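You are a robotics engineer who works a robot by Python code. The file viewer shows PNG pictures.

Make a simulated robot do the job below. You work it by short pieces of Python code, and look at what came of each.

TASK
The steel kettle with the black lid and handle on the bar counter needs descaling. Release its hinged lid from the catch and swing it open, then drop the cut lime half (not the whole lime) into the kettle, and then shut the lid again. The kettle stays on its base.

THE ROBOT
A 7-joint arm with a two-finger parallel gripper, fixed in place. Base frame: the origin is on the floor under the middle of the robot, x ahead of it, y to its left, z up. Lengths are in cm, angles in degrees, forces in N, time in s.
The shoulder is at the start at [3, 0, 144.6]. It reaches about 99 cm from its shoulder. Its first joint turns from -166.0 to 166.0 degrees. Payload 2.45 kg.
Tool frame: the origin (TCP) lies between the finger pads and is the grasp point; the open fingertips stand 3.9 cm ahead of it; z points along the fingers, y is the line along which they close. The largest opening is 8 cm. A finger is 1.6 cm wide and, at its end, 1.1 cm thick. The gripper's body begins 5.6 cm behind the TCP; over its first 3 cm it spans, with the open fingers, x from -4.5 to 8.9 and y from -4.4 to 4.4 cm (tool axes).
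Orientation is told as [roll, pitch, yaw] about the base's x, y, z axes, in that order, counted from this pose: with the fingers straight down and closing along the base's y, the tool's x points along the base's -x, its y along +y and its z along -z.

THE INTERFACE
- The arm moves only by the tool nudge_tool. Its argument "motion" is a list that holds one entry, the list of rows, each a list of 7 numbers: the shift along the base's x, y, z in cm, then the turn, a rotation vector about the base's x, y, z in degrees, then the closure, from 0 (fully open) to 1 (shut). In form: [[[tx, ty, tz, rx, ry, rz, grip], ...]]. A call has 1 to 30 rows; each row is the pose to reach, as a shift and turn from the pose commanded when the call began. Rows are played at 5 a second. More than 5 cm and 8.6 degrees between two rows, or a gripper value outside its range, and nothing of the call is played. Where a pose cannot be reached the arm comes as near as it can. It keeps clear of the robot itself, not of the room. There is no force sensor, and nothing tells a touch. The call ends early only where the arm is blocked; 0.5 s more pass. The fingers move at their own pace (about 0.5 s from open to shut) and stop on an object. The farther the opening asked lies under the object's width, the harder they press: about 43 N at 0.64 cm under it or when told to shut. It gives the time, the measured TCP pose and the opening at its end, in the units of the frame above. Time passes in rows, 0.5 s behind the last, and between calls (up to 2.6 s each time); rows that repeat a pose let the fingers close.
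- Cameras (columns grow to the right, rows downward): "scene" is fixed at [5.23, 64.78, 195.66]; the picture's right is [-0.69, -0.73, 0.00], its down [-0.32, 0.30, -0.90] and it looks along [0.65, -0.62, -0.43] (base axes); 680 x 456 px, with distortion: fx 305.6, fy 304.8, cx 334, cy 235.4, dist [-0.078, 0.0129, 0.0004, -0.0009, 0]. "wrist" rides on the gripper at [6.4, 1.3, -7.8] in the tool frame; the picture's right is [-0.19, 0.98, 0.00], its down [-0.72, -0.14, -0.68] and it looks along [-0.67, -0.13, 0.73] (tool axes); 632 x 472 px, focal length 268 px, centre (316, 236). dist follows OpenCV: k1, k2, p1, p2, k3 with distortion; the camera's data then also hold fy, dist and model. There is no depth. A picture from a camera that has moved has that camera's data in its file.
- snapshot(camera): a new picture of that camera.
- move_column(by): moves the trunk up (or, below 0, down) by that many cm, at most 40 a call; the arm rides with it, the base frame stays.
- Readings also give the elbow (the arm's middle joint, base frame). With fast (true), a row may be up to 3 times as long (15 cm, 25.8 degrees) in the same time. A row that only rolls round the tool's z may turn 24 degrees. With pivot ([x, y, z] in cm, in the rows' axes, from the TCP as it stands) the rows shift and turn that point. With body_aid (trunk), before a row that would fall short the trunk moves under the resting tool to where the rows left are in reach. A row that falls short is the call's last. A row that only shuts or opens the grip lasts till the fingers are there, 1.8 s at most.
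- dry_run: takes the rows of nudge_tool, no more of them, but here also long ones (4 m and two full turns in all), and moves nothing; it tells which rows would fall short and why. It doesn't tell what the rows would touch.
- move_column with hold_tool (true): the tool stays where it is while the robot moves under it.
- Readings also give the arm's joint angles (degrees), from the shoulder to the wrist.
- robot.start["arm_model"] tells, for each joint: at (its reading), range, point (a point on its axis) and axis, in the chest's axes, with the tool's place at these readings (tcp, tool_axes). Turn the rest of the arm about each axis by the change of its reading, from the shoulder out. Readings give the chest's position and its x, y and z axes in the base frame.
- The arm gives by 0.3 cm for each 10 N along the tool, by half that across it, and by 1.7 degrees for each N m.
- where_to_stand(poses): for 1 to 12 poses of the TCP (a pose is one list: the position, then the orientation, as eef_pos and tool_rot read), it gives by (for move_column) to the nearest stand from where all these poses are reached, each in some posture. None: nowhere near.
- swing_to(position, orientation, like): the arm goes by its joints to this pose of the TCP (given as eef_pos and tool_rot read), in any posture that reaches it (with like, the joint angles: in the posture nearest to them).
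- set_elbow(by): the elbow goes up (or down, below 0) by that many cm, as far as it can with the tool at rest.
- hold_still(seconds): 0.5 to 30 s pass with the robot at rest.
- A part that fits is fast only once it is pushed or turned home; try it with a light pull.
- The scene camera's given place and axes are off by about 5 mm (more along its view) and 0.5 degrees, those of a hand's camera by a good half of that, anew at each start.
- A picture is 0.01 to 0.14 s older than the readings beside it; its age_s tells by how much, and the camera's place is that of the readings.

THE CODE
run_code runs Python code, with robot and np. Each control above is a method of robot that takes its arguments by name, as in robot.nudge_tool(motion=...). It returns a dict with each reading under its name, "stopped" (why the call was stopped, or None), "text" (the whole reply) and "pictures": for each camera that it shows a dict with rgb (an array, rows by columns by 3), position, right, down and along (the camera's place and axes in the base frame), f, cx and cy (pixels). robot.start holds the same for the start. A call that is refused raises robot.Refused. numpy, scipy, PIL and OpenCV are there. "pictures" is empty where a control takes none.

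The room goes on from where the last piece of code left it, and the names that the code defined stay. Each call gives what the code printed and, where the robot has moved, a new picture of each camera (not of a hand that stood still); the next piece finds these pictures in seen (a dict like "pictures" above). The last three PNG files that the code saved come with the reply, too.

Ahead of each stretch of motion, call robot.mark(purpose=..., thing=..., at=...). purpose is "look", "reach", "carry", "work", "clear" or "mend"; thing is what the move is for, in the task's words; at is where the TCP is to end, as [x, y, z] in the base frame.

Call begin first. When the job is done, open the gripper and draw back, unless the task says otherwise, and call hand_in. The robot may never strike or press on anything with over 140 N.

Request:
begin()

```text
The code runs in /workdir/runs/start0.
time_s: 0.0
eef_pos: [25.23, -37.43, 146.41]
tool_rot: [0.0, -0.1, 0.0]
width: 8.01
joint angles: [53.9, 8.8, -5.8, 114.6, 1.1, 56.7, -60.2]
elbow: [8.56, -8.33, 184.06]
trunk travel left (down, up): [-47.5, 6.5]
chest position: [-0.03, -0.05, 144.52]
chest axes: [[1.0, 0.0002, -0.0002], [-0.0002, 1.0, 0.0001], [0.0002, -0.0001, 1.0]]
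at 0 s; pictures: scene, wrist
```

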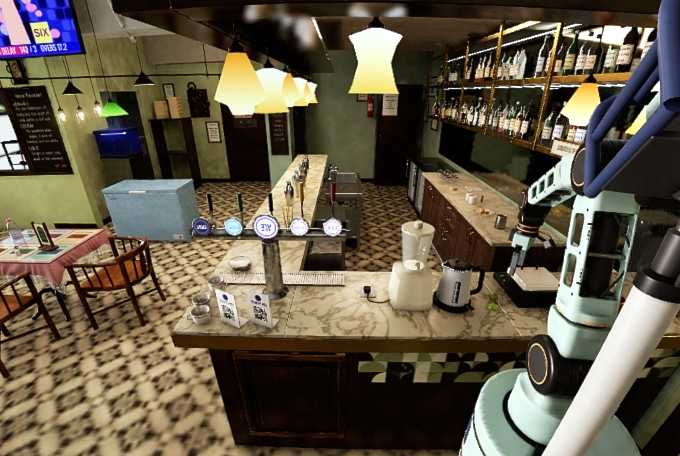

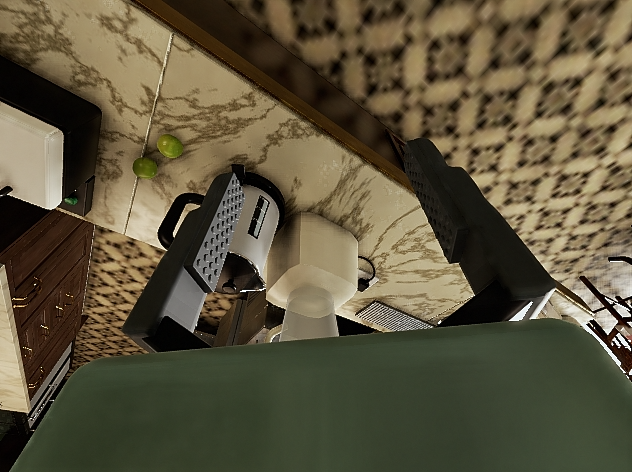

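```python
import cv2, numpy as np
from PIL import Image
s=robot.start
print({k:v for k,v in s.items() if k not in('pictures',)})
for c,p in s['pictures'].items():
    print(c,{k:v for k,v in p.items() if k!='rgb'})
def crop(p,x0,y0,x1,y1,sc,name,grid=True):
    im=p['rgb'] if isinstance(p,dict) else p
    im=np.array(im)[y0:y1,x0:x1]
    im=cv2.resize(im,None,fx=sc,fy=sc,interpolation=cv2.INTER_CUBIC)
    im=np.ascontiguousarray(im)
    if grid:
        st=10 if sc>=6 else 20
        for x in range((x0//st+1)*st,x1,st):
            X=int((x-x0+.5)*sc); cv2.line(im,(X,0),(X,8),(255,255,0),1); cv2.putText(im,str(x),(X-12,20),0,0.35,(255,255,0),1)
        for y in range((y0//st+1)*st,y1,st):
            Y=int((y-y0+.5)*sc); cv2.line(im,(0,Y),(8,Y),(255,255,0),1); cv2.putText(im,str(y),(10,Y+4),0,0.35,(255,255,0),1)
    Image.fromarray(im).save(name)
S0=s['pictures']['scene'];W0=s['pictures']['wrist']
crop(S0,380,210,570,340,6,'a.png')
crop(W0,110,110,390,350,4,'b.png')
```

```text
{'stopped': None, 'text': 'time_s: 0.0\neef_pos: [25.23, -37.43, 146.41]\ntool_rot: [0.0, -0.1, 0.0]\nwidth: 8.01\njoint angles: [53.9, 8.8, -5.8, 114.6, 1.1, 56.7, -60.2]\nelbow: [8.56, -8.33, 184.06]\ntrunk travel left (down, up): [-47.5, 6.5]\nchest position: [-0.03, -0.05, 144.52]\nchest axes: [[1.0, 0.0002, -0.0002], [-0.0002, 1.0, 0.0001], [0.0002, -0.0001, 1.0]]', 'time_s': 0.0, 'eef_pos': [25.23, -37.43, 146.41], 'tool_rot': [0.0, -0.1, 0.0], 'width': 8.01, 'joint angles': [53.9, 8.8, -5.8, 114.6, 1.1, 56.7, -60.2], 'elbow': [8.56, -8.33, 184.06], 'trunk travel left (down, up)': [-47.5, 6.5], 'chest position': [-0.03, -0.05, 144.52], 'chest axes': [[1.0, 0.0002, -0.0002], [-0.0002, 1.0, 0.0001], [0.0002, -0.0001, 1.0]], 'arm_model': {'at': [53.86, 8.75, -5.83, 114.62, 1.06, 56.68, -60.22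], 'range': [[-164.0, 164.0], [-84.0, 118.0], [-147.0, 147.0], [2.0, 147.0], [-164.0, 164.0], [-115.0, 115.0], [-172.0, 172.0]], 'point': [[2.97, 0.01, -17.28], [2.97, 0.01, 0.03], [4.06, -1.48, 12.05], [8.57, -8.35, 39.52], [14.68, -18.88, 36.24], [25.26, -37.35, 22.26], [25.26, -37.34, 15.26]], 'axis': [[0.0002, -0.0001, -1.0], [0.8076, 0.5897, 0.0001], [0.0895, -0.1228, 0.9884], [0.8626, 0.5056, -0.0153], [0.4153, -0.7251, -0.5493], [0.8678, 0.4968, 0.0002], [0.0002, 0.0001, -1.0]], 'slides': [False, False, False, False, False, False, False], 'tcp': [25.26, -37.34, 1.89], 'tool_axes': [[-1.0, -0.0003, -0.0002], [-0.0003, 1.0, 0.0001], [0.0002, 0.0001, -1.0]]}}
scene {'position': array([  5.23,  64.78, 195.66]), 'right': array([-0.6879, -0.7258,  0.    ]), 'down': array([-0.3155,  0.2991, -0.9006]), 'along': array([ 0.6536, -0.6195, -0.4347]), 'f': 305.6, 'cx': 334.0, 'cy': 235.4, 'fy': 304.8, 'dist': array([-0.078 ,  0.0129,  0.0004, -0.0009,  0.    ]), 'model': 'radial', 'age_s': 0.017}
wrist {'position': array([ 18.88, -36.18, 154.35]), 'right': array([0.1926, 0.9812, 0.0018]), 'down': array([ 0.7184, -0.1423,  0.681 ]), 'along': array([ 0.6685, -0.1299, -0.7323]), 'f': 267.8, 'cx': 316.0, 'cy': 236.0, 'age_s': 0.023}
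at 0 s; pictures: a.png, b.png
```

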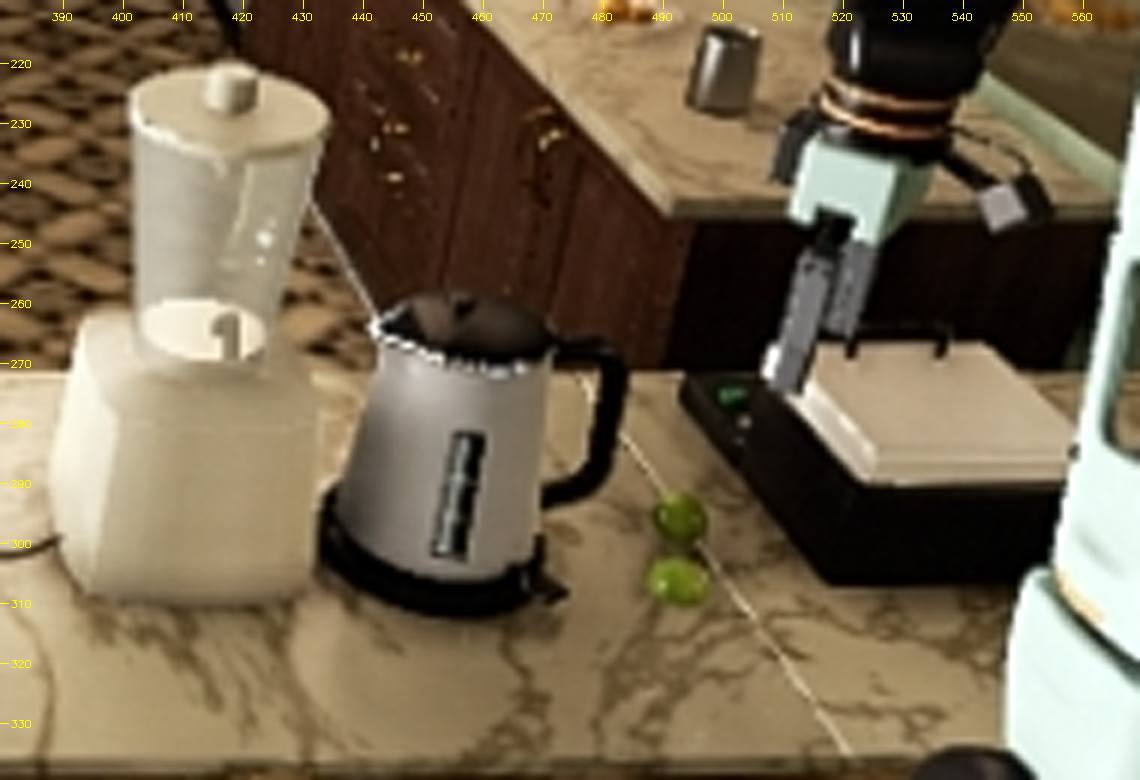

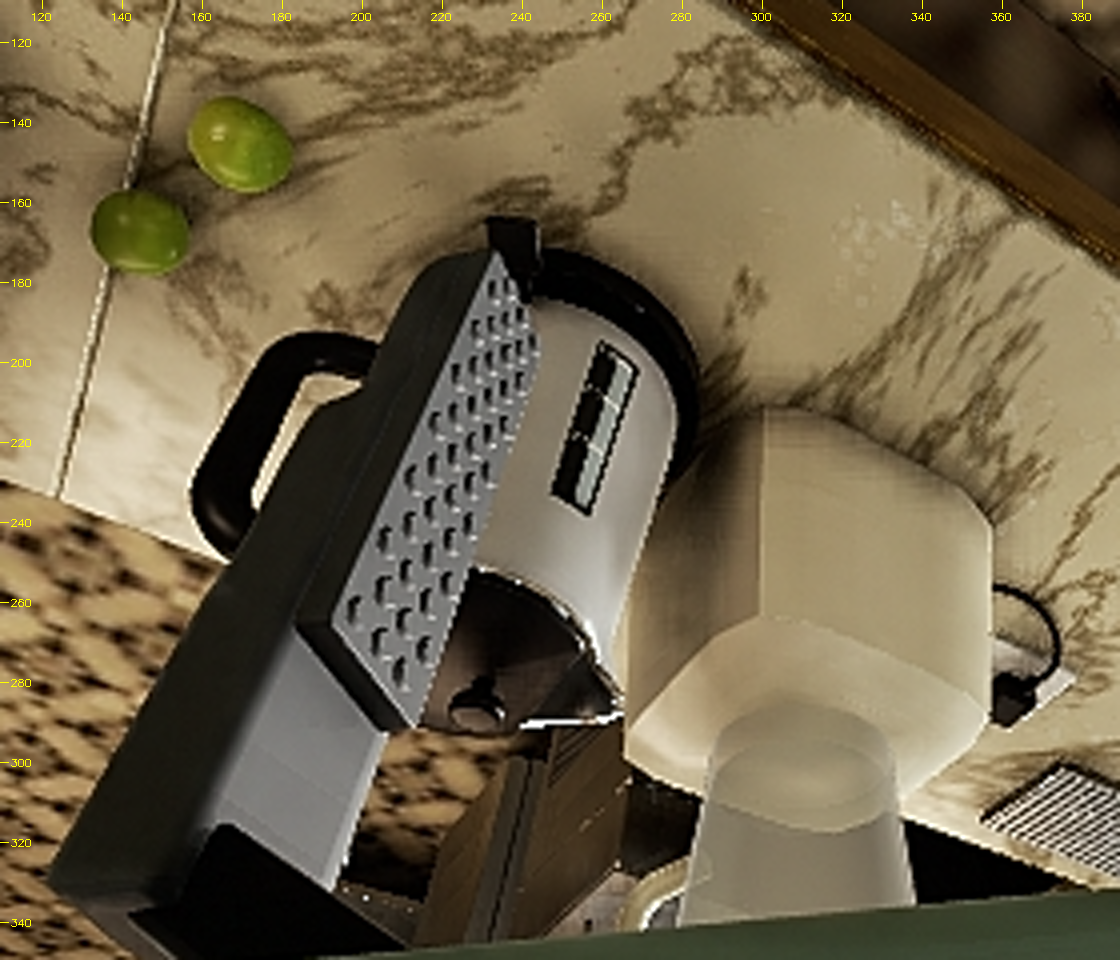

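```python
from scipy.spatial.transform import Rotation as Rot
def ray(p,u,v):
    f=p['f'];fy=p.get('fy',f)
    if p.get('dist') is not None:
        K=np.array([[f,0,p['cx']],[0,fy,p['cy']],[0,0,1]])
        x,y=cv2.undistortPoints(np.array([[[u,v]]],float),K,np.array(p['dist']))[0,0]
    else: x,y=(u-p['cx'])/f,(v-p['cy'])/fy
    d=x*np.array(p['right'])+y*np.array(p['down'])+np.array(p['along'])
    return np.array(p['position'],float),d/np.linalg.norm(d)
def proj(p,P):
    P=np.atleast_2d(P)-p['position']
    c=np.stack([P@p['right'],P@p['down'],P@p['along']],1)
    f=p['f'];fy=p.get('fy',f)
    K=np.array([[f,0,p['cx']],[0,fy,p['cy']],[0,0,1]])
    d=np.array(p['dist']) if p.get('dist') is not None else np.zeros(5)
    return cv2.projectPoints(c,np.zeros(3),np.zeros(3),K,d)[0][:,0]
def tri(*obs):
    A=np.zeros((3,3));b=np.zeros(3);R=[]
    for p,u,v in obs:
        o,d=ray(p,u,v);M=np.eye(3)-np.outer(d,d);A+=M;b+=M@o;R.append((o,M))
    P=np.linalg.solve(A,b)
    return P.round(2),[round(float(np.linalg.norm(M@(P-o))),2) for o,M in R]
def onz(p,u,v,z):
    o,d=ray(p,u,v);return (o+d*(z-o[2])/d[2]).round(2)
print('limeA(bright)',tri((S0,492.7,306.2),(W0,169.5,145.5)))
print('limeB(dark)',tri((S0,493,295.6),(W0,144.3,167.3)))
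print('knob',tri((S0,456.3,259),(W0,228.5,287)))
print('spout',tri((S0,441.8,263.5),(W0,265,288)))
print('switch',tri((S0,472.5,309),(W0,237.5,164.5)))
print('gauge top',tri((S0,457.6,281.5),(W0,252.5,236)))
print('gauge bot',tri((S0,454.3,302.5),(W0,264.5,198)))
print('seam far',tri((S0,476,271.5),(W0,124,234)))
crop(S0,425,250,505,320,12,'a.png')
crop(W0,125,125,195,190,12,'b.png')
crop(W0,200,240,280,305,12,'c.png')
```

```text
limeA(bright) (array([ 35.79, -69.31, 102.66]), [0.26, 0.26])
limeB(dark) (array([ 38.65, -76.27, 103.83]), [0.28, 0.28])
knob (array([ 53.74, -58.61, 125.82]), [0.17, 0.17])
spout (array([ 58.05, -53.66, 123.63]), [0.19, 0.19])
switch (array([ 40.84, -56.28, 105.69]), [0.36, 0.36])
gauge top (array([ 49.42, -54.03, 117.87]), [0.36, 0.36])
gauge bot (array([ 48.55, -53.05, 107.06]), [0.45, 0.45])
seam far (array([ 54.88, -93.53, 103.17]), [0.32, 0.32])
at 0 s; pictures: a.png, b.png, c.png
```

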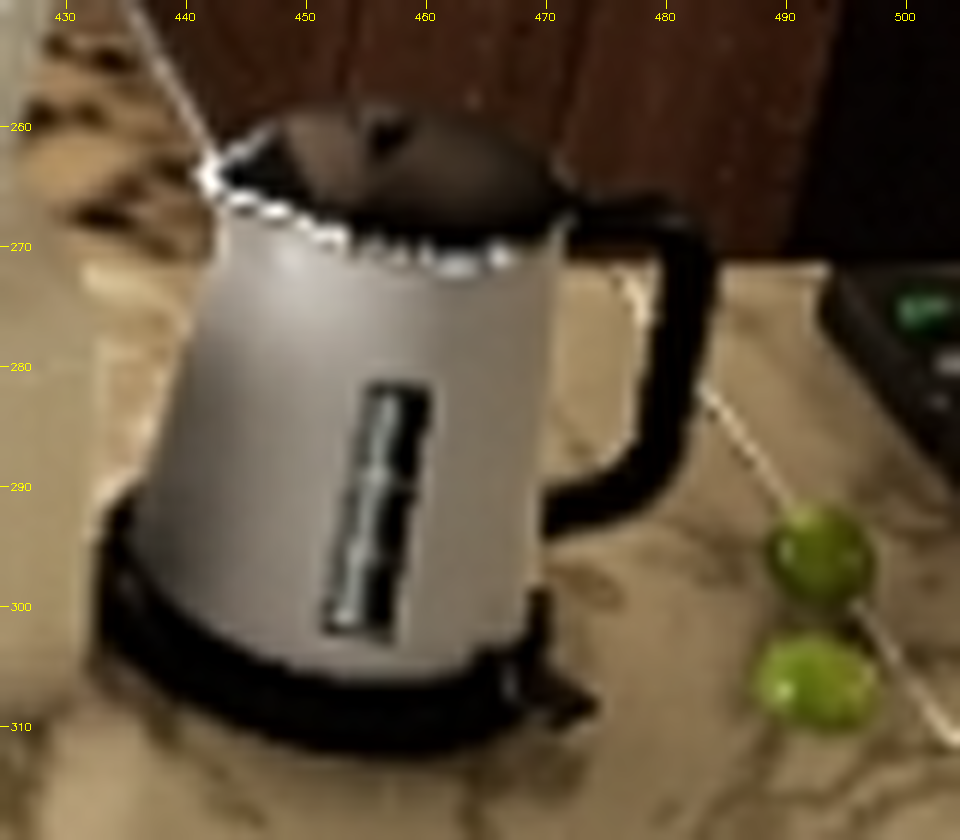

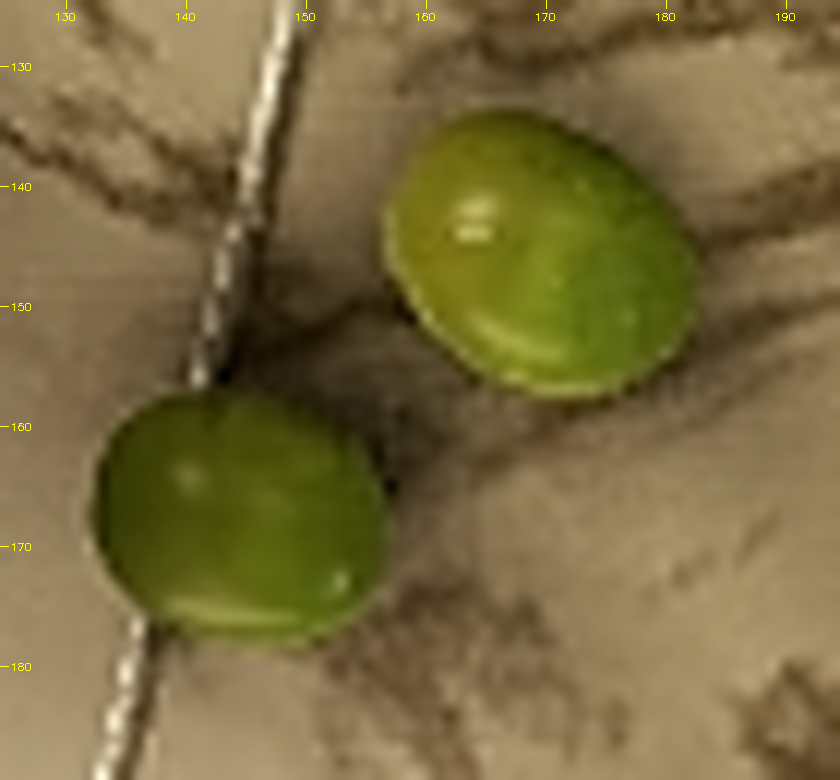

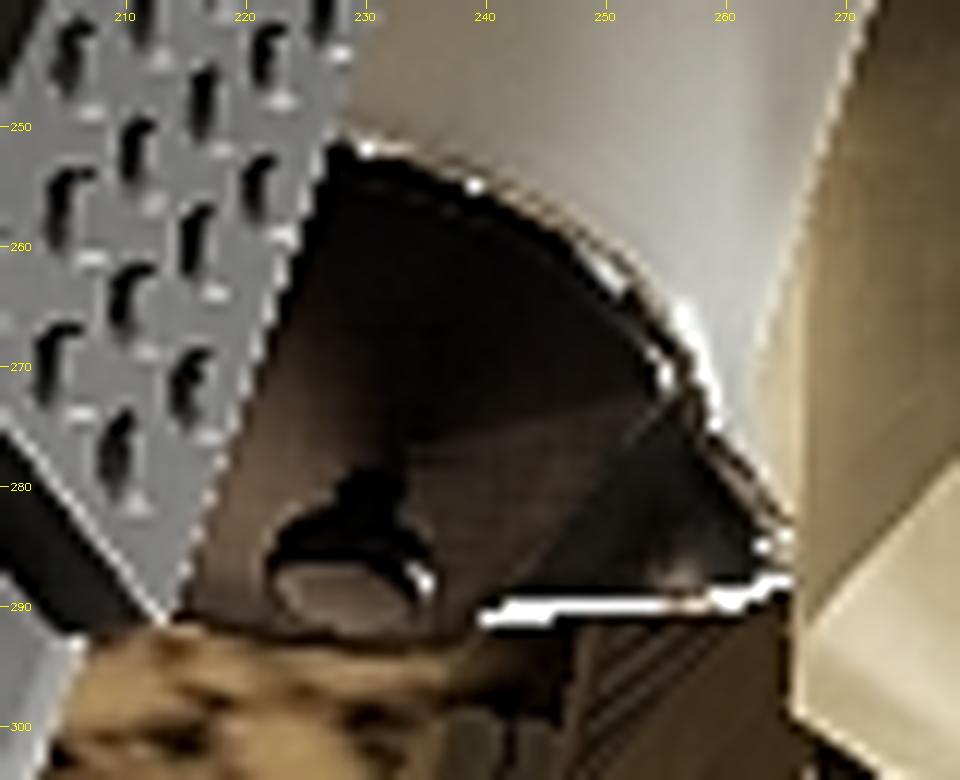

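```python
print('handle up',tri((S0,481,269.5),(W0,165,236)))
print('handle low',tri((S0,478,288.5),(W0,185,199)))
print('blender base top corner?',onz(S0,417,226,138),onz(S0,417,226,141))
print('counter z probes',tri((S0,365.5,289.5),(W0,362,283)))
R0=np.diag([-1.,1,-1])
def rpy2R(r): return Rot.from_euler('xyz',r,degrees=True).as_matrix()@R0
def R2rpy(R): return Rot.from_matrix(R@R0.T).as_euler('xyz',degrees=True)
def rv(v,deg): 
    v=np.array(v,float);return Rot.from_rotvec(v/np.linalg.norm(v)*np.radians(deg)).as_matrix()
Z=np.array([0,0,1.])
def toolR(az,phi,roll=0):
    a=np.array([np.cos(np.radians(az)),np.sin(np.radians(az)),0]);p=np.radians(phi)
    z=a*np.cos(p)-Z*np.sin(p);x=-(a*np.sin(p)+Z*np.cos(p));y=np.cross(z,x)
    return rv(z,roll)@np.stack([x,y,z],1)
cmd={'p':np.array(s['eef_pos']),'R':rpy2R([0,0,0]),'g':0.}
def rows_of(poses):
    return [[*map(float,p-cmd['p']),*map(float,Rot.from_matrix(R@cmd['R'].T).as_rotvec(degrees=True)),float(g)] for p,R,g in poses]
K=np.array([53.74,-58.6,125.6])
az=-42;A=np.array([np.cos(np.radians(az)),np.sin(np.radians(az)),0]);H=np.cross(A,Z)
print(A,H)
for phi in (40,50,60):
    R=toolR(az,phi);p=K-3*R[:,2]
    hinge=K+5.5*H-2.5*Z
    ax=np.cross(Z,H)
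    poses=[(p-12*R[:,2],R,0),(p,R,0)]+[(hinge+rv(ax,t)@(p-hinge),rv(ax,t)@R,0) for t in range(15,121,15)]
    r=robot.dry_run(motion=[rows_of(poses)])
    print(phi,r['text'])
```

```text
handle up (array([ 44.79, -67.92, 120.1 ]), [0.2, 0.2])
handle low (array([ 44.09, -67.82, 109.75]), [0.35, 0.35])
blender base top corner? [ 72.62 -52.49 138.  ] [ 69.11 -46.39 141.  ]
counter z probes (array([ 87.2 , -34.97, 103.42]), [0.31, 0.31])
[ 0.74314483 -0.66913061  0.        ] [-0.66913061 -0.74314483  0.        ]
40 every row is in reach
50 every row is in reach
60 would fall short: row 9, 10 (row 9: the arm is stretched; short by 0.4 cm and 3.0 degrees; the last pose is in reach with the trunk moved by -10.0 cm; with body_aid the robot looks for a place from which the rows are in reach)
at 0 s; pictures: scene, wrist
```

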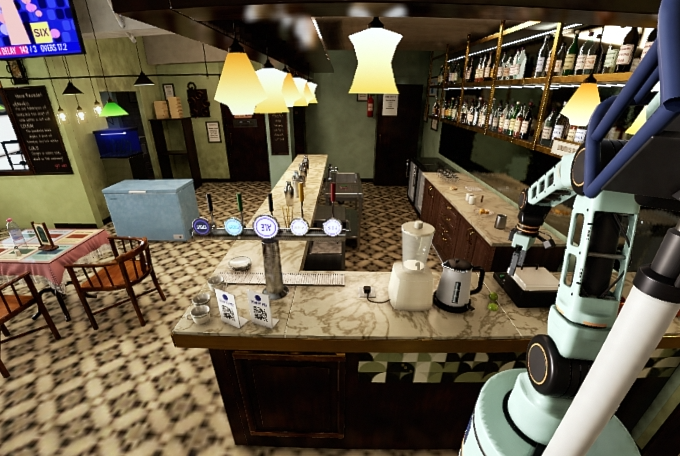

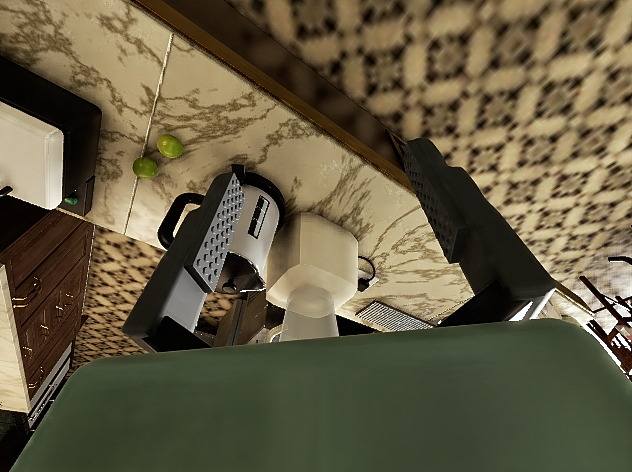

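```python
from scipy.spatial.transform import Slerp
from scipy.interpolate import CubicSpline, PchipInterpolator
def sample(fn,vmax=3.5,wmax=7.0,minrows=2,ease=True):
    # fn(t in 0..1)->(p,R,g); even speed with soft start and end
    ts=np.linspace(0,1,401);P=[fn(t) for t in ts]
    c=[0]
    for a,b in zip(P,P[1:]):
        c.append(c[-1]+max(np.linalg.norm(b[0]-a[0])/vmax,np.degrees(Rot.from_matrix(b[1]@a[1].T).magnitude())/wmax,1e-6))
    c=np.array(c);n=max(minrows,int(np.ceil(c[-1]+(1.2 if ease else 0))))
    w=np.ones(n)
    if ease and n>=4: w[0]=.5;w[-1]=.35;w[-2]=.85
    u=np.cumsum(w)/w.sum()*c[-1]
    return [fn(float(np.interp(x,c,ts))) for x in u]
def path(*wps,start=None,**k):
    W=[start or (cmd['p'],cmd['R'],cmd['g'])]+list(wps)
    d=[0]
    for a,b in zip(W,W[1:]): d.append(d[-1]+max(np.linalg.norm(b[0]-a[0]),0.25*np.degrees(Rot.from_matrix(b[1]@a[1].T).magnitude()),.01))
    d=np.array(d)/d[-1]
    ps=PchipInterpolator(d,np.array([w[0] for w in W])) if len(W)>2 else (lambda t:W[0][0]+(W[1][0]-W[0][0])*t)
    sl=Slerp(d,Rot.from_matrix([w[1] for w in W]))
    return sample(lambda t:(np.array(ps(t)),sl(min(max(t,0),1)).as_matrix(),float(np.interp(t,d,[w[2] for w in W]))),**k)
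log=[]
def play(poses,**k):
    r=robot.nudge_tool(motion=[rows_of(poses)],**k)
    cmd['p'],cmd['R'],cmd['g']=np.array(poses[-1][0]),poses[-1][1],poses[-1][2]
    log.append(r)
    print(r['text']);print('cmd',cmd['p'].round(2),R2rpy(cmd['R']).round(1),'stopped',r['stopped'])
    return r
az=-44
P1=(np.array([43.3,-48.6,140.]),toolR(az,62),0.)
pp=path(P1);print(len(pp),robot.dry_run(motion=[rows_of(pp)])['text'])
robot.mark(purpose='reach',thing="kettle's lid knob",at=[52.4,-57.3,127.9])
r=play(pp)
W1=robot.snapshot(camera='wrist')['pictures']['wrist'];S1=robot.snapshot(camera='scene')['pictures']['scene']
print({k:v for k,v in W1.items() if k!='rgb'})
```

```text
9 every row is in reach
time_s: 2.5
eef_pos: [43.43, -48.43, 139.95]
tool_rot: [-0.1, -28.1, -43.8]
width: 8.01
joint angles: [44.5, 27.7, -8.8, 102.1, 18.9, 23.6, -23.0]
elbow: [18.39, -15.8, 178.87]
joints allow a turn about the tool's z of: [230.0, -220.0]
trunk travel left (down, up): [-47.5, 6.5]
chest position: [-0.03, -0.07, 144.52]
chest axes: [[1.0, 0.0002, -0.0002], [-0.0002, 1.0, 0.0003], [0.0002, -0.0003, 1.0]]
cmd [ 43.3 -48.6 140. ] [ -0. -28. -44.] stopped None
{'position': array([ 37.67, -41.06, 143.99]), 'right': array([0.8024, 0.5898, 0.0899]), 'down': array([ 0.1282, -0.3177,  0.9395]), 'along': array([ 0.5828, -0.7424, -0.3305]), 'f': 267.8, 'cx': 316.0, 'cy': 236.0, 'age_s': 0.014}
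at 3 s; pictures: scene, wrist
```

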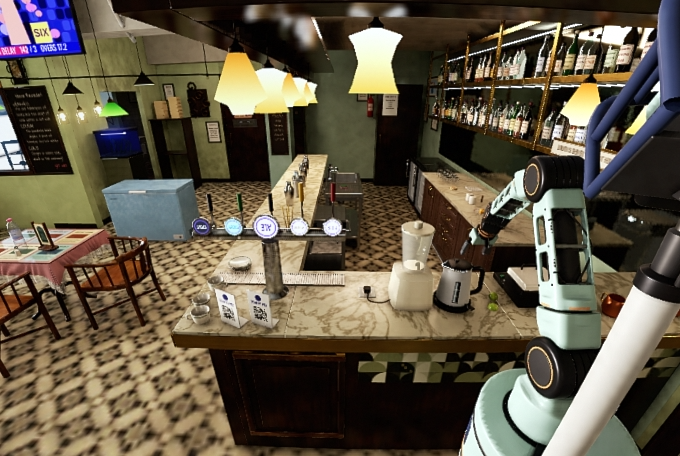

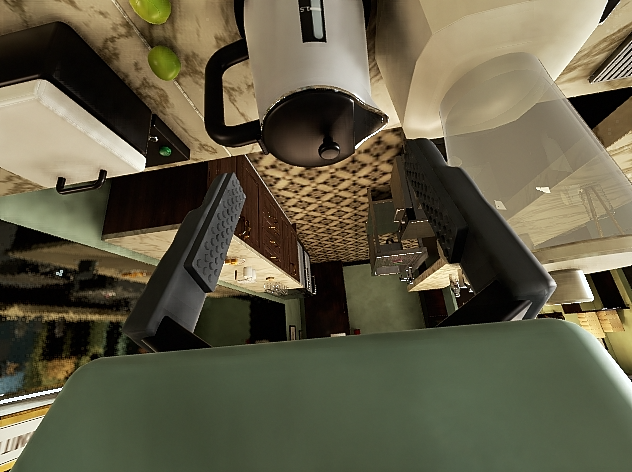

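```python
def gam(p,g=0.5):
    return (255*(np.array(p['rgb'])/255.)**g).astype(np.uint8)
crop(gam(W1,.55),195,60,400,180,6,'a.png')
crop(gam(W1,.8),115,0,205,95,9,'b.png')
crop(gam(S1,.7),425,225,515,320,10,'c.png')
```

```text
at 3 s; pictures: a.png, b.png, c.png
```

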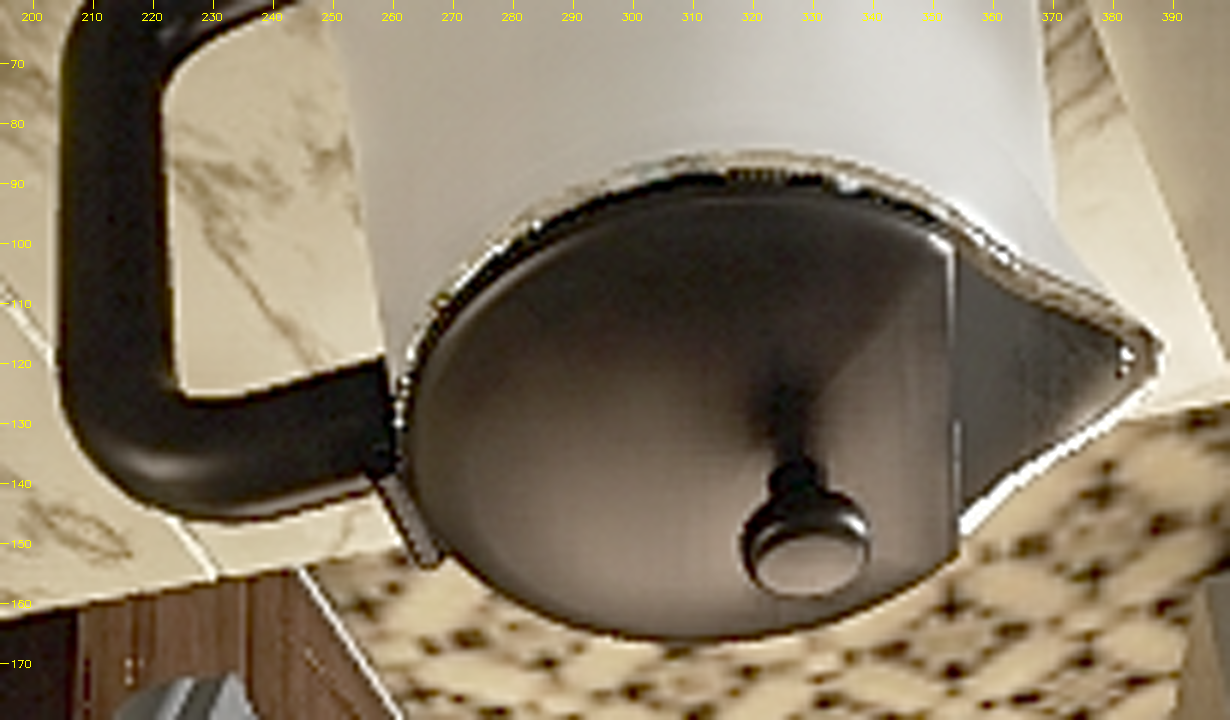

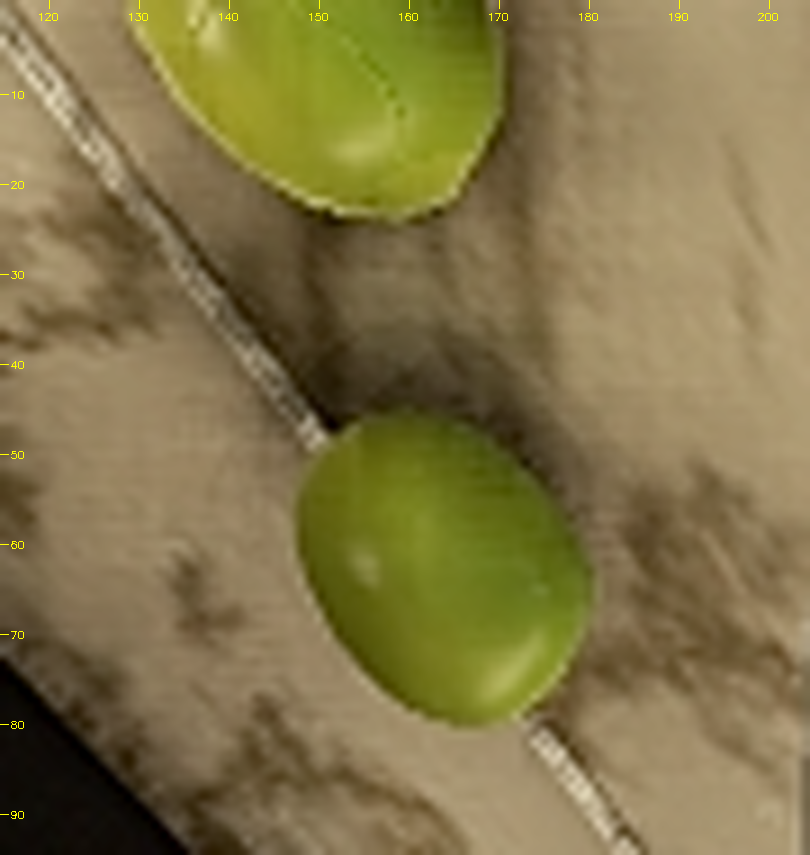

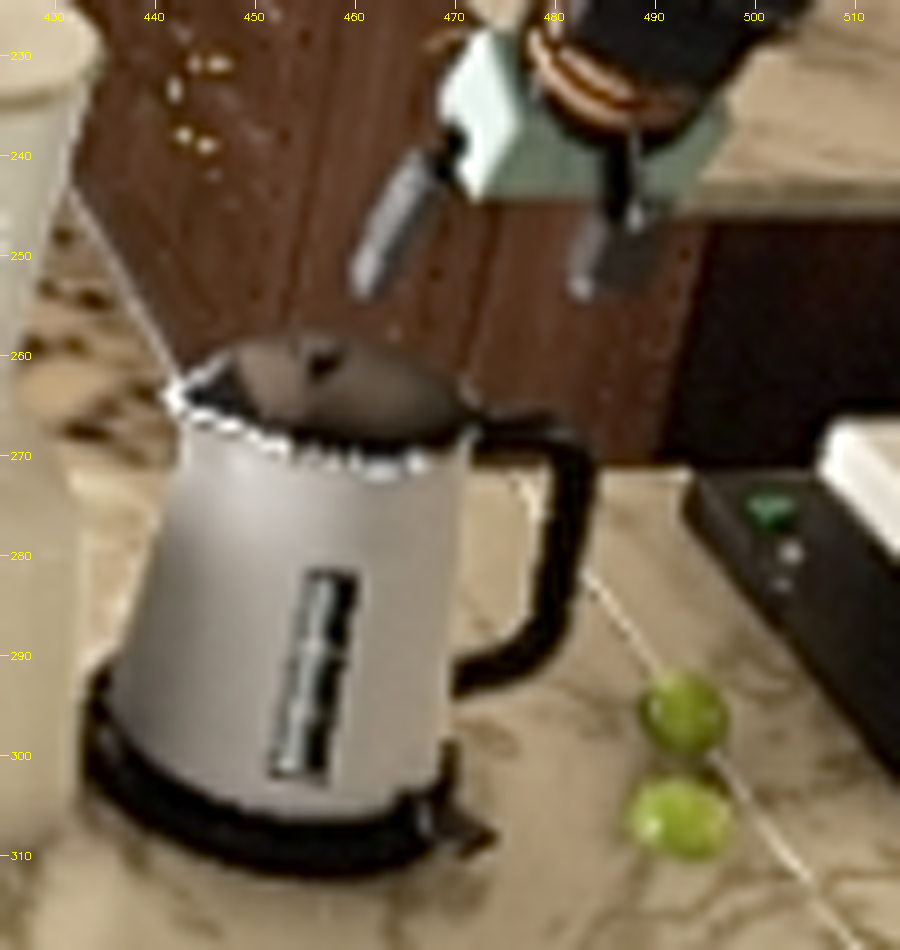

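```python
from scipy.optimize import least_squares
print('knob top',tri((W1,329.3,154),(W0,228,289.3)),tri((W1,329.3,154),(W0,228,289.3),(S0,456.5,258.6)))
print('stem base',tri((W1,327,139),(W0,230.3,280.5)))
print('lid corner',tri((W1,353.3,100.5),(W0,255,272.5)))
print('spout',tri((W1,388,118),(S0,441.5,263.8)))
print('gauge top',tri((W1,314.5,42),(W0,252.5,236)))
print('limeB',tri((W1,164,62.7),(W0,144.3,167.3)))
print('seam far',tri((W1,230,156),(W0,124,234)))
print('green btn',tri((W1,166,151),(W0,72,201)),tri((W1,166,151),(S0,501.7,275.5)))
def fitc(obs,x0):
    def res(x):
        return [np.linalg.norm((lambda o,d:o+d*(x[2]-o[2])/d[2])(*ray(p,u,v))[:2]-x[:2])-x[3] for p,u,v in obs]
    r=least_squares(res,x0);return r.x.round(2),np.round(r.fun,2)
lid1=[(263,133),(266,117),(280,102),(300,94),(320,92),(340,95.5),(353,101),(270,153),(280,160),(300,166),(315,166.3),(330,163.5),(345,156.5),(354,151)]
lid0=[(229,255.5),(238,257.5),(246,262),(252,268),(216,291.5),(225,293),(235,293.3)]
print(fitc([(W1,*q) for q in lid1]+[(W0,*q) for q in lid0],[53,-59,123,5.5]))
for z in (123,123.5,124):
    print(z,'hinge near',onz(W1,259,139.5,z),'far',onz(W1,265.5,152.5,z),'cut',onz(W1,353.3,100.5,z),onz(W1,354.5,150,z))
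crop(gam(W1,.45),245,110,290,165,18,'a.png')
crop(gam(W1,.45),305,115,350,165,18,'b.png')
```

```text
knob top (array([ 55.17, -59.52, 125.47]), [0.09, 0.09]) (array([ 53.88, -58.55, 126.32]), [0.42, 0.14, 0.49])
stem base (array([ 55.13, -59.54, 123.47]), [0.05, 0.05])
lid corner (array([ 54.7 , -54.61, 122.59]), [0.06, 0.06])
spout (array([ 58.13, -53.36, 123.7 ]), [0.32, 0.32])
gauge top (array([ 50.53, -54.67, 117.14]), [0.07, 0.07])
limeB (array([ 39.52, -77.54, 102.47]), [0.07, 0.07])
seam far (array([ 56.25, -95.41, 102.11]), [0.27, 0.27])
green btn (array([ 42.95, -96.76, 104.92]), [0.13, 0.13]) (array([  43.39, -103.07,  100.94]), [0.29, 0.29])
(array([ 54.22, -60.69, 122.64,   6.05]), array([-0.19,  0.01,  0.13,  0.08,  0.04,  0.01,  0.1 ,  0.06,  0.07,
        0.1 ,  0.12,  0.12, -0.  ,  0.14, -0.27,  0.02,  0.03, -0.04,
       -0.18, -0.23, -0.13]))
123 hinge near [ 48.83 -64.04 123.  ] far [ 50.5  -65.79 123.  ] cut [ 54.33 -54.28 123.  ] [ 59.94 -59.89 123.  ]
123.5 hinge near [ 48.56 -63.49 123.5 ] far [ 50.2 -65.2 123.5] cut [ 53.93 -53.96 123.5 ] [ 59.41 -59.44 123.5 ]
124 hinge near [ 48.3  -62.95 124.  ] far [ 49.89 -64.61 124.  ] cut [ 53.54 -53.65 124.  ] [ 58.88 -58.99 124.  ]
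at 3 s; pictures: a.png, b.png
```

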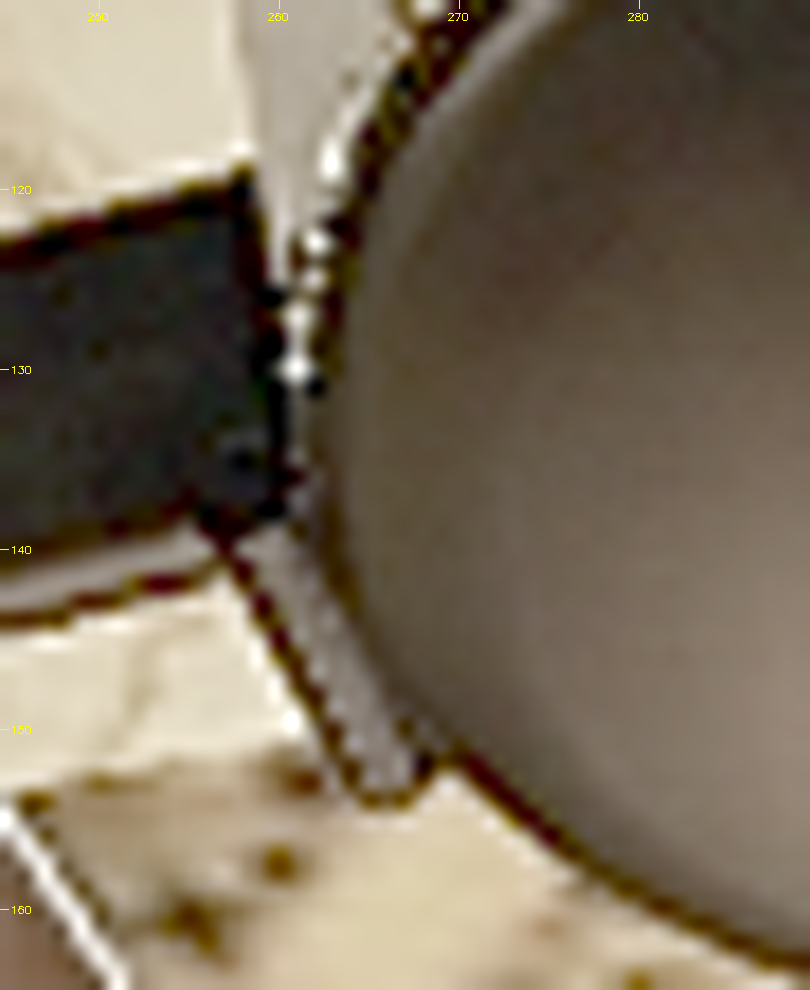

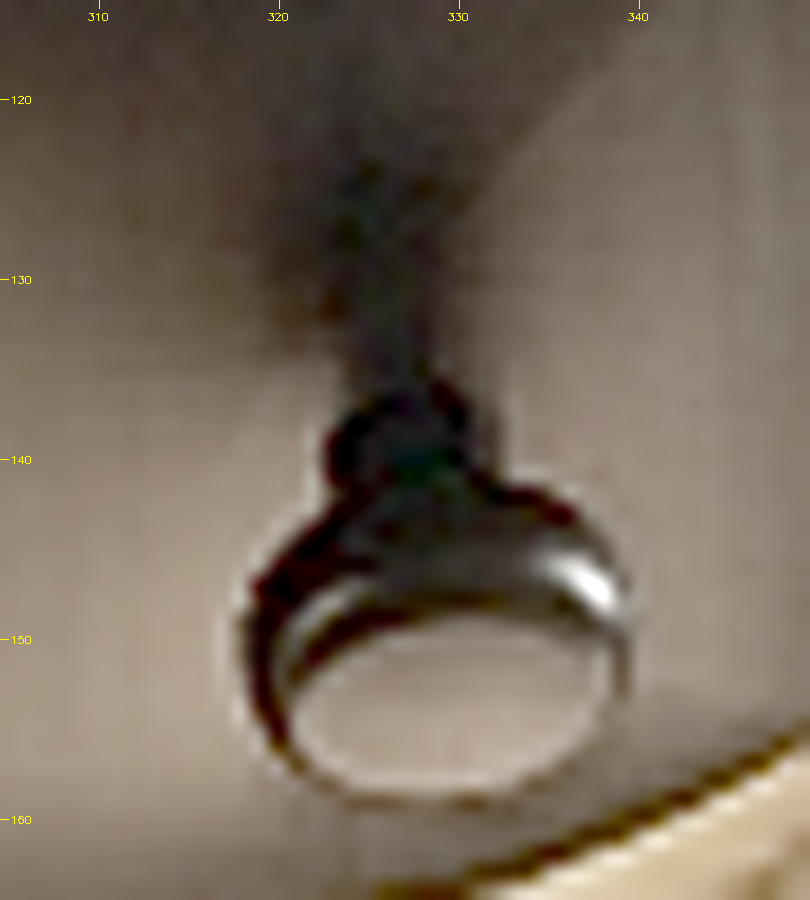

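```python
az=-45;phi=48
Rg=toolR(az,phi);K=np.array([54.8,-59.3,125.2])
P2=(K-(3+7.5)*Rg[:,2],Rg,0.4)
pp=path(P2,vmax=2.5,wmax=5);print(len(pp),P2[0])
robot.mark(purpose='reach',thing="kettle's lid knob",at=list((K-3*Rg[:,2]).round(1)))
r=play(pp)
W2=robot.snapshot(camera='wrist')['pictures']['wrist'];S2=robot.snapshot(camera='scene')['pictures']['scene']
print({k:v for k,v in W2.items() if k!='rgb'})
crop(gam(W2,.55),190,50,450,220,5,'a.png')
```

```text
6 [ 49.83195871 -54.33195871 133.00302067]
time_s: 4.7
eef_pos: [49.87, -54.4, 132.88]
tool_rot: [0.0, -42.0, -44.9]
width: 4.78
joint angles: [54.0, 41.1, 5.3, 95.7, 23.9, 1.7, -29.9]
elbow: [20.73, -23.78, 172.65]
joints allow a turn about the tool's z of: [250.0, -240.0]
trunk travel left (down, up): [-47.5, 6.5]
chest position: [-0.01, -0.05, 144.52]
chest axes: [[1.0, 0.0002, -0.0003], [-0.0002, 1.0, 0.0001], [0.0003, -0.0001, 1.0]]
cmd [ 49.83 -54.33 133.  ] [ -0. -42. -45.] stopped None
{'position': array([ 43.71, -46.28, 134.6 ]), 'right': array([0.796 , 0.5913, 0.1296]), 'down': array([-0.0455, -0.155 ,  0.9869]), 'along': array([ 0.6036, -0.7914, -0.0965]), 'f': 267.8, 'cx': 316.0, 'cy': 236.0, 'age_s': 0.03}
at 5 s; pictures: scene, wrist, a.png
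```

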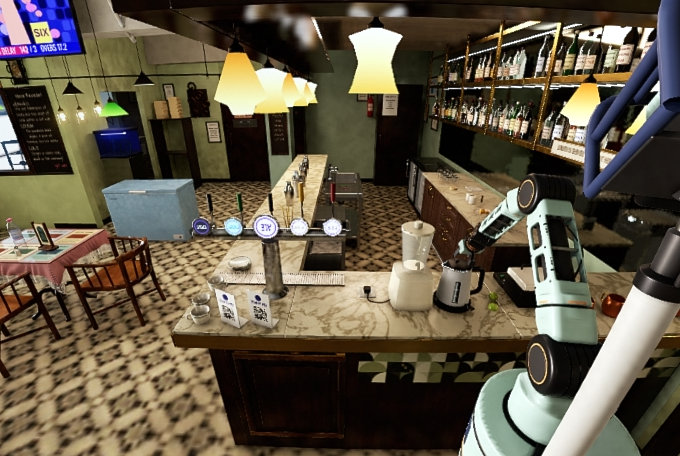

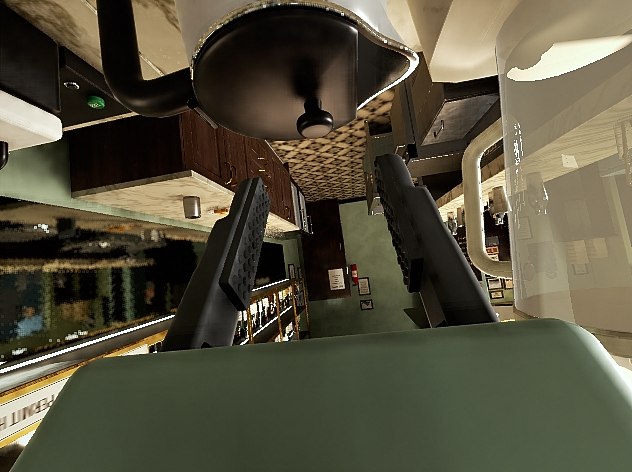

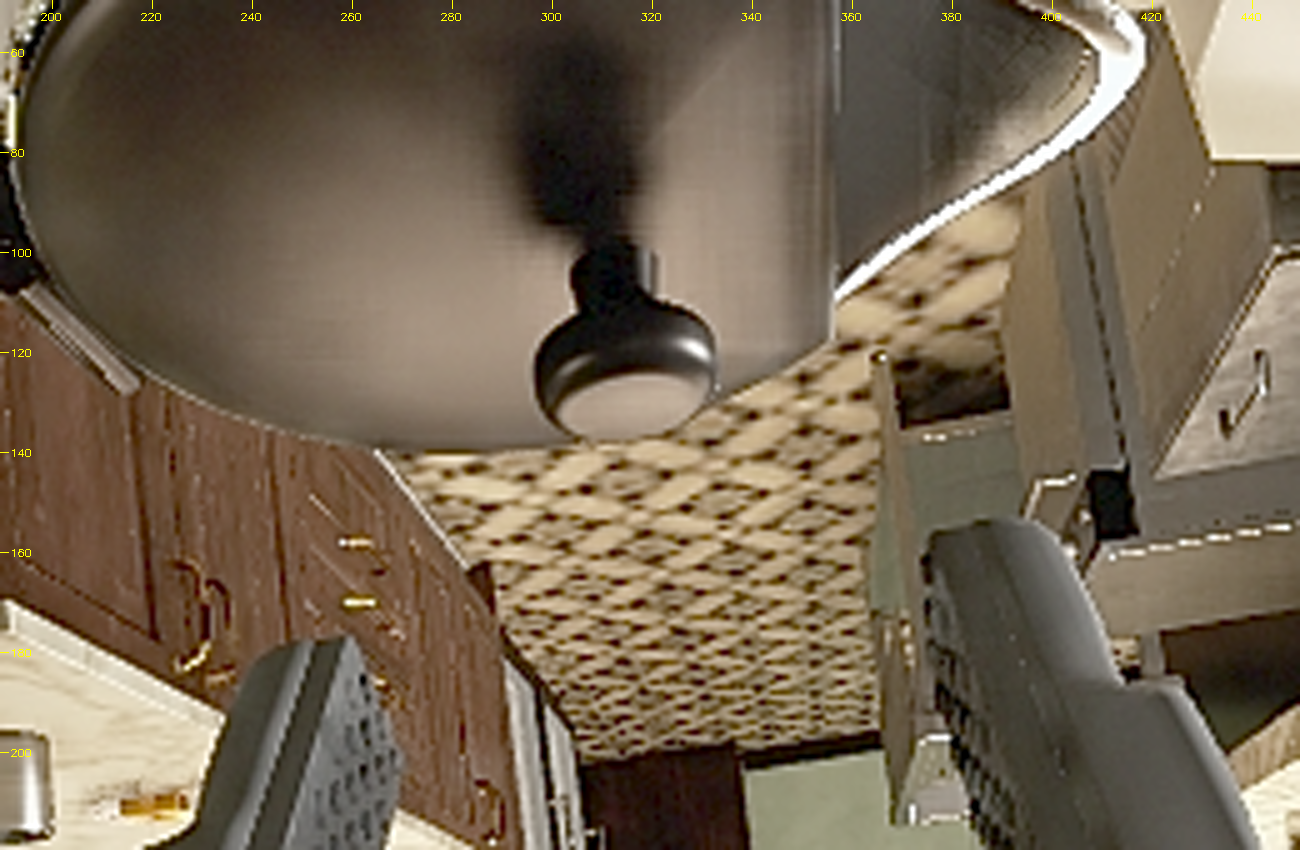

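```python
crop(gam(W2,.5),170,0,300,145,8,'a.png')
crop(gam(W2,.5),290,0,425,145,8,'b.png')
print('knob top',tri((W1,329.3,154),(W2,316.2,130.7)),tri((W1,329.3,154),(W0,228,289.3),(W2,316.2,130.7)))
print('hinge far',tri((W1,265.8,152.5),(W2,215.5,126)))
print('cut far',tri((W1,354.3,151),(W2,356,117)))
print('green',tri((W1,166,151),(W0,72,201),(W2,96,102)))
# finger tips in the picture vs nominal
def toolpose(r): return np.array(r['eef_pos']),rpy2R(r['tool_rot'])
p,R=toolpose(r)
for y in (-2.39,2.39):
    print(proj(W2,[p+R@np.array([x,y,3.9]) for x in (-.8,0,.8)]).round(1))
sift=cv2.SIFT_create(contrastThreshold=0.02)
def feats(p):
    g=cv2.cvtColor(gam(p,.7),cv2.COLOR_RGB2GRAY);g=cv2.resize(g,None,fx=2,fy=2,interpolation=cv2.INTER_CUBIC)
    k,d=sift.detectAndCompute(g,None);return np.array([(np.array(q.pt)-.5)/2 for q in k]),d
def match(a,b,tol=4):
    ka,da=feats(a);kb,db=feats(b);out=[]
    for m,n in cv2.BFMatcher().knnMatch(da,db,k=2):
        if m.distance<.75*n.distance:
            u,v=ka[m.queryIdx],kb[m.trainIdx]
            if np.linalg.norm(u-v)<3: continue
            P,e=tri((a,*u),(b,*v))
            if (P-a['position'])@a['along']>8 and np.linalg.norm(proj(a,P)[0]-u)<tol and np.linalg.norm(proj(b,P)[0]-v)<tol: out.append((u,v,P))
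    return out
M01=match(W0,W1);M12=match(W1,W2);M02=match(W0,W2);print(len(M01),len(M12),len(M02))
```

```text
knob top (array([ 54.53, -58.91, 126.21]), [0.04, 0.04]) (array([ 54.69, -59.14, 125.96]), [0.1, 0.16, 0.09])
hinge far (array([ 49.98, -64.7 , 123.92]), [0.01, 0.01])
cut far (array([ 58.72, -59.01, 124.21]), [0.07, 0.07])
green (array([ 42.67, -95.83, 105.69]), [0.23, 0.19, 0.15])
[[272.  188.9]
 [267.2 175.7]
 [261.9 161.3]]
[[363.8 173.1]
 [362.5 158.5]
 [361.1 142.6]]
58 254 28
at 5 s; pictures: a.png, b.png
```

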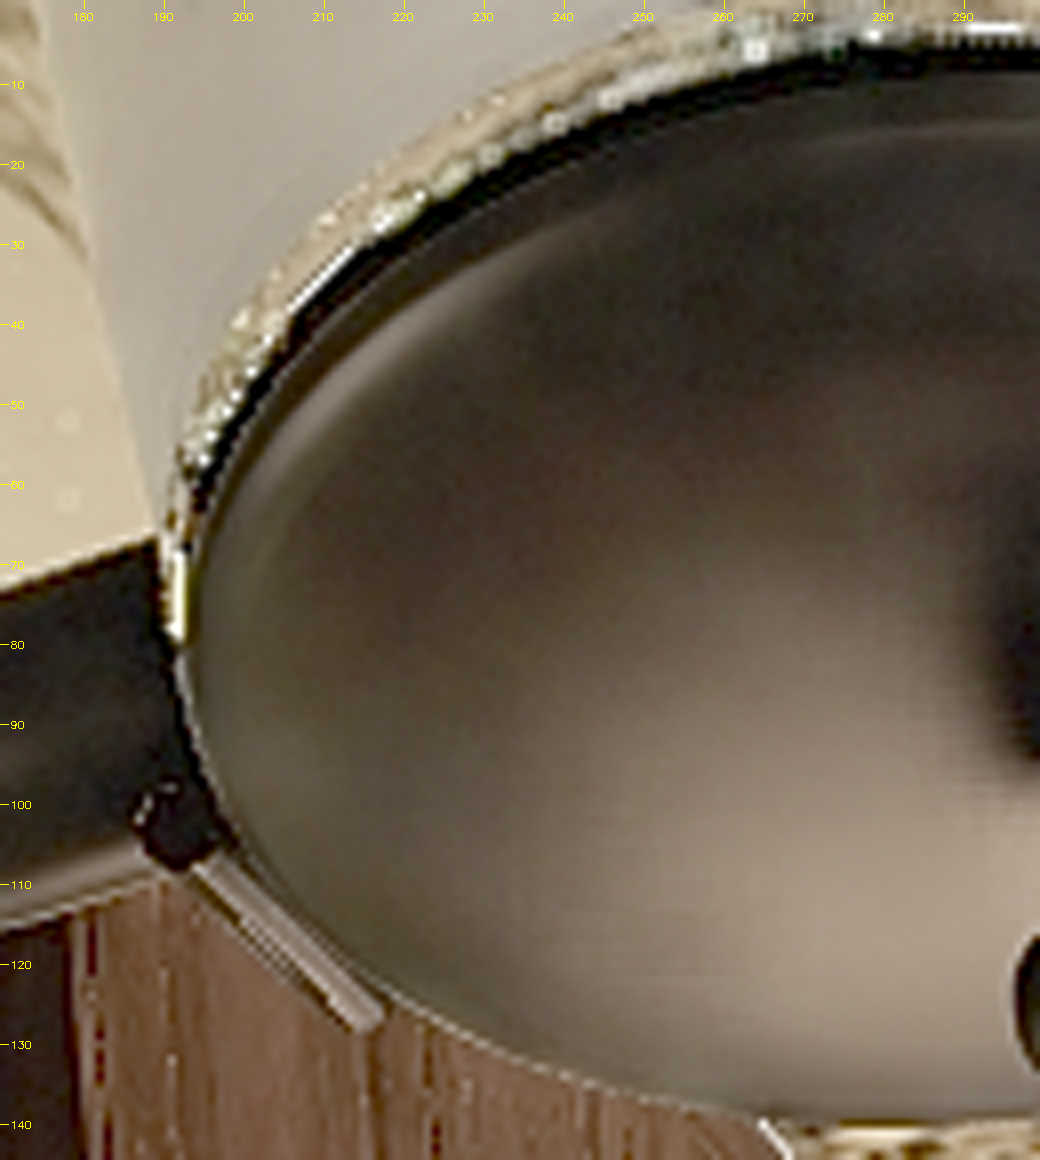

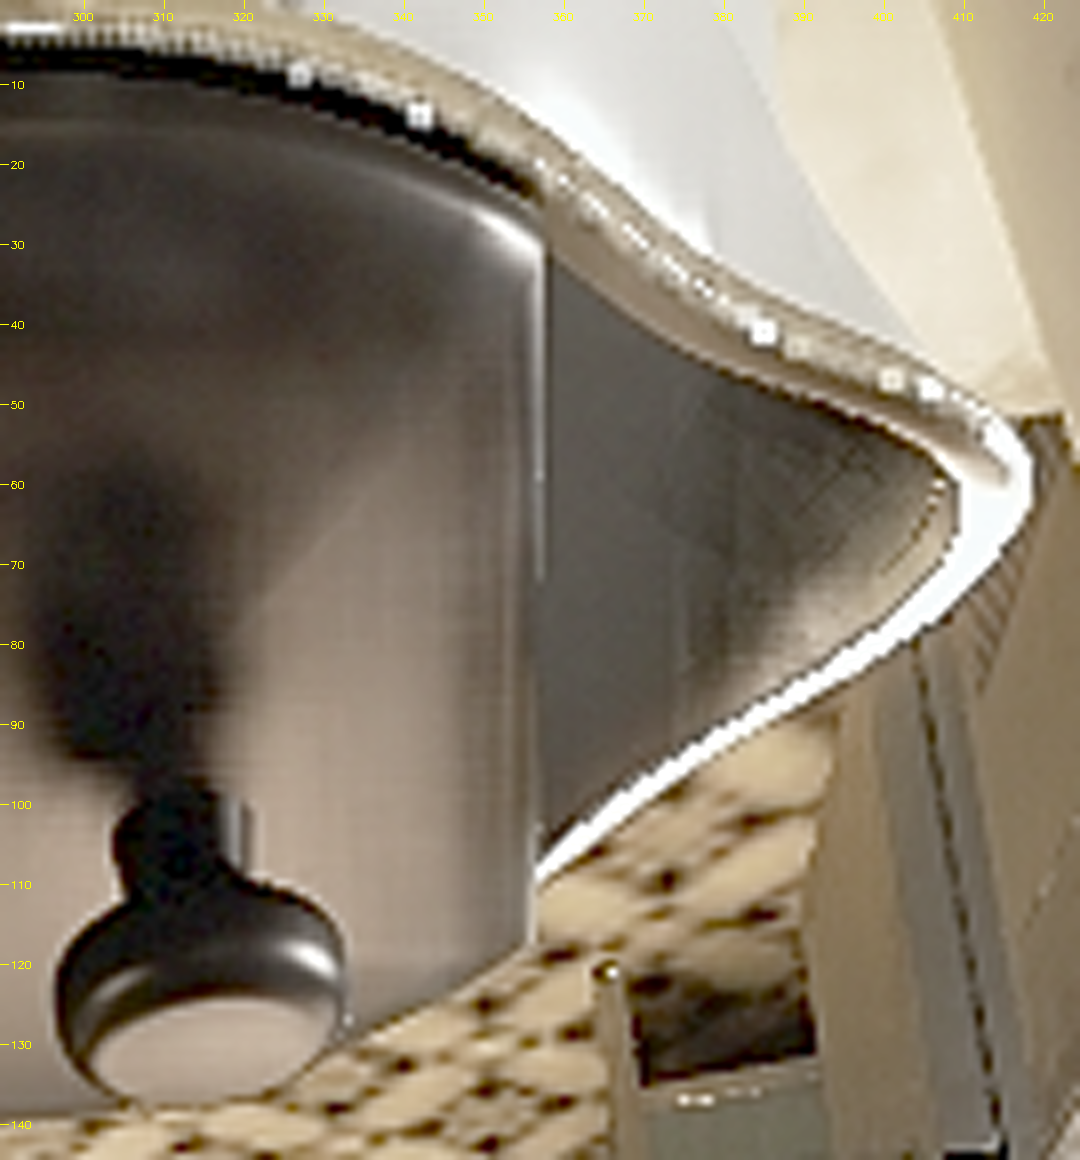

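```python
crop(gam(W1,.55),110,120,570,365,3,'a.png')
crop(gam(W2,.55),110,120,570,365,3,'b.png')
crop(gam(S2,.7),430,225,500,290,12,'c.png')
```

```text
at 5 s; pictures: a.png, b.png, c.png
```

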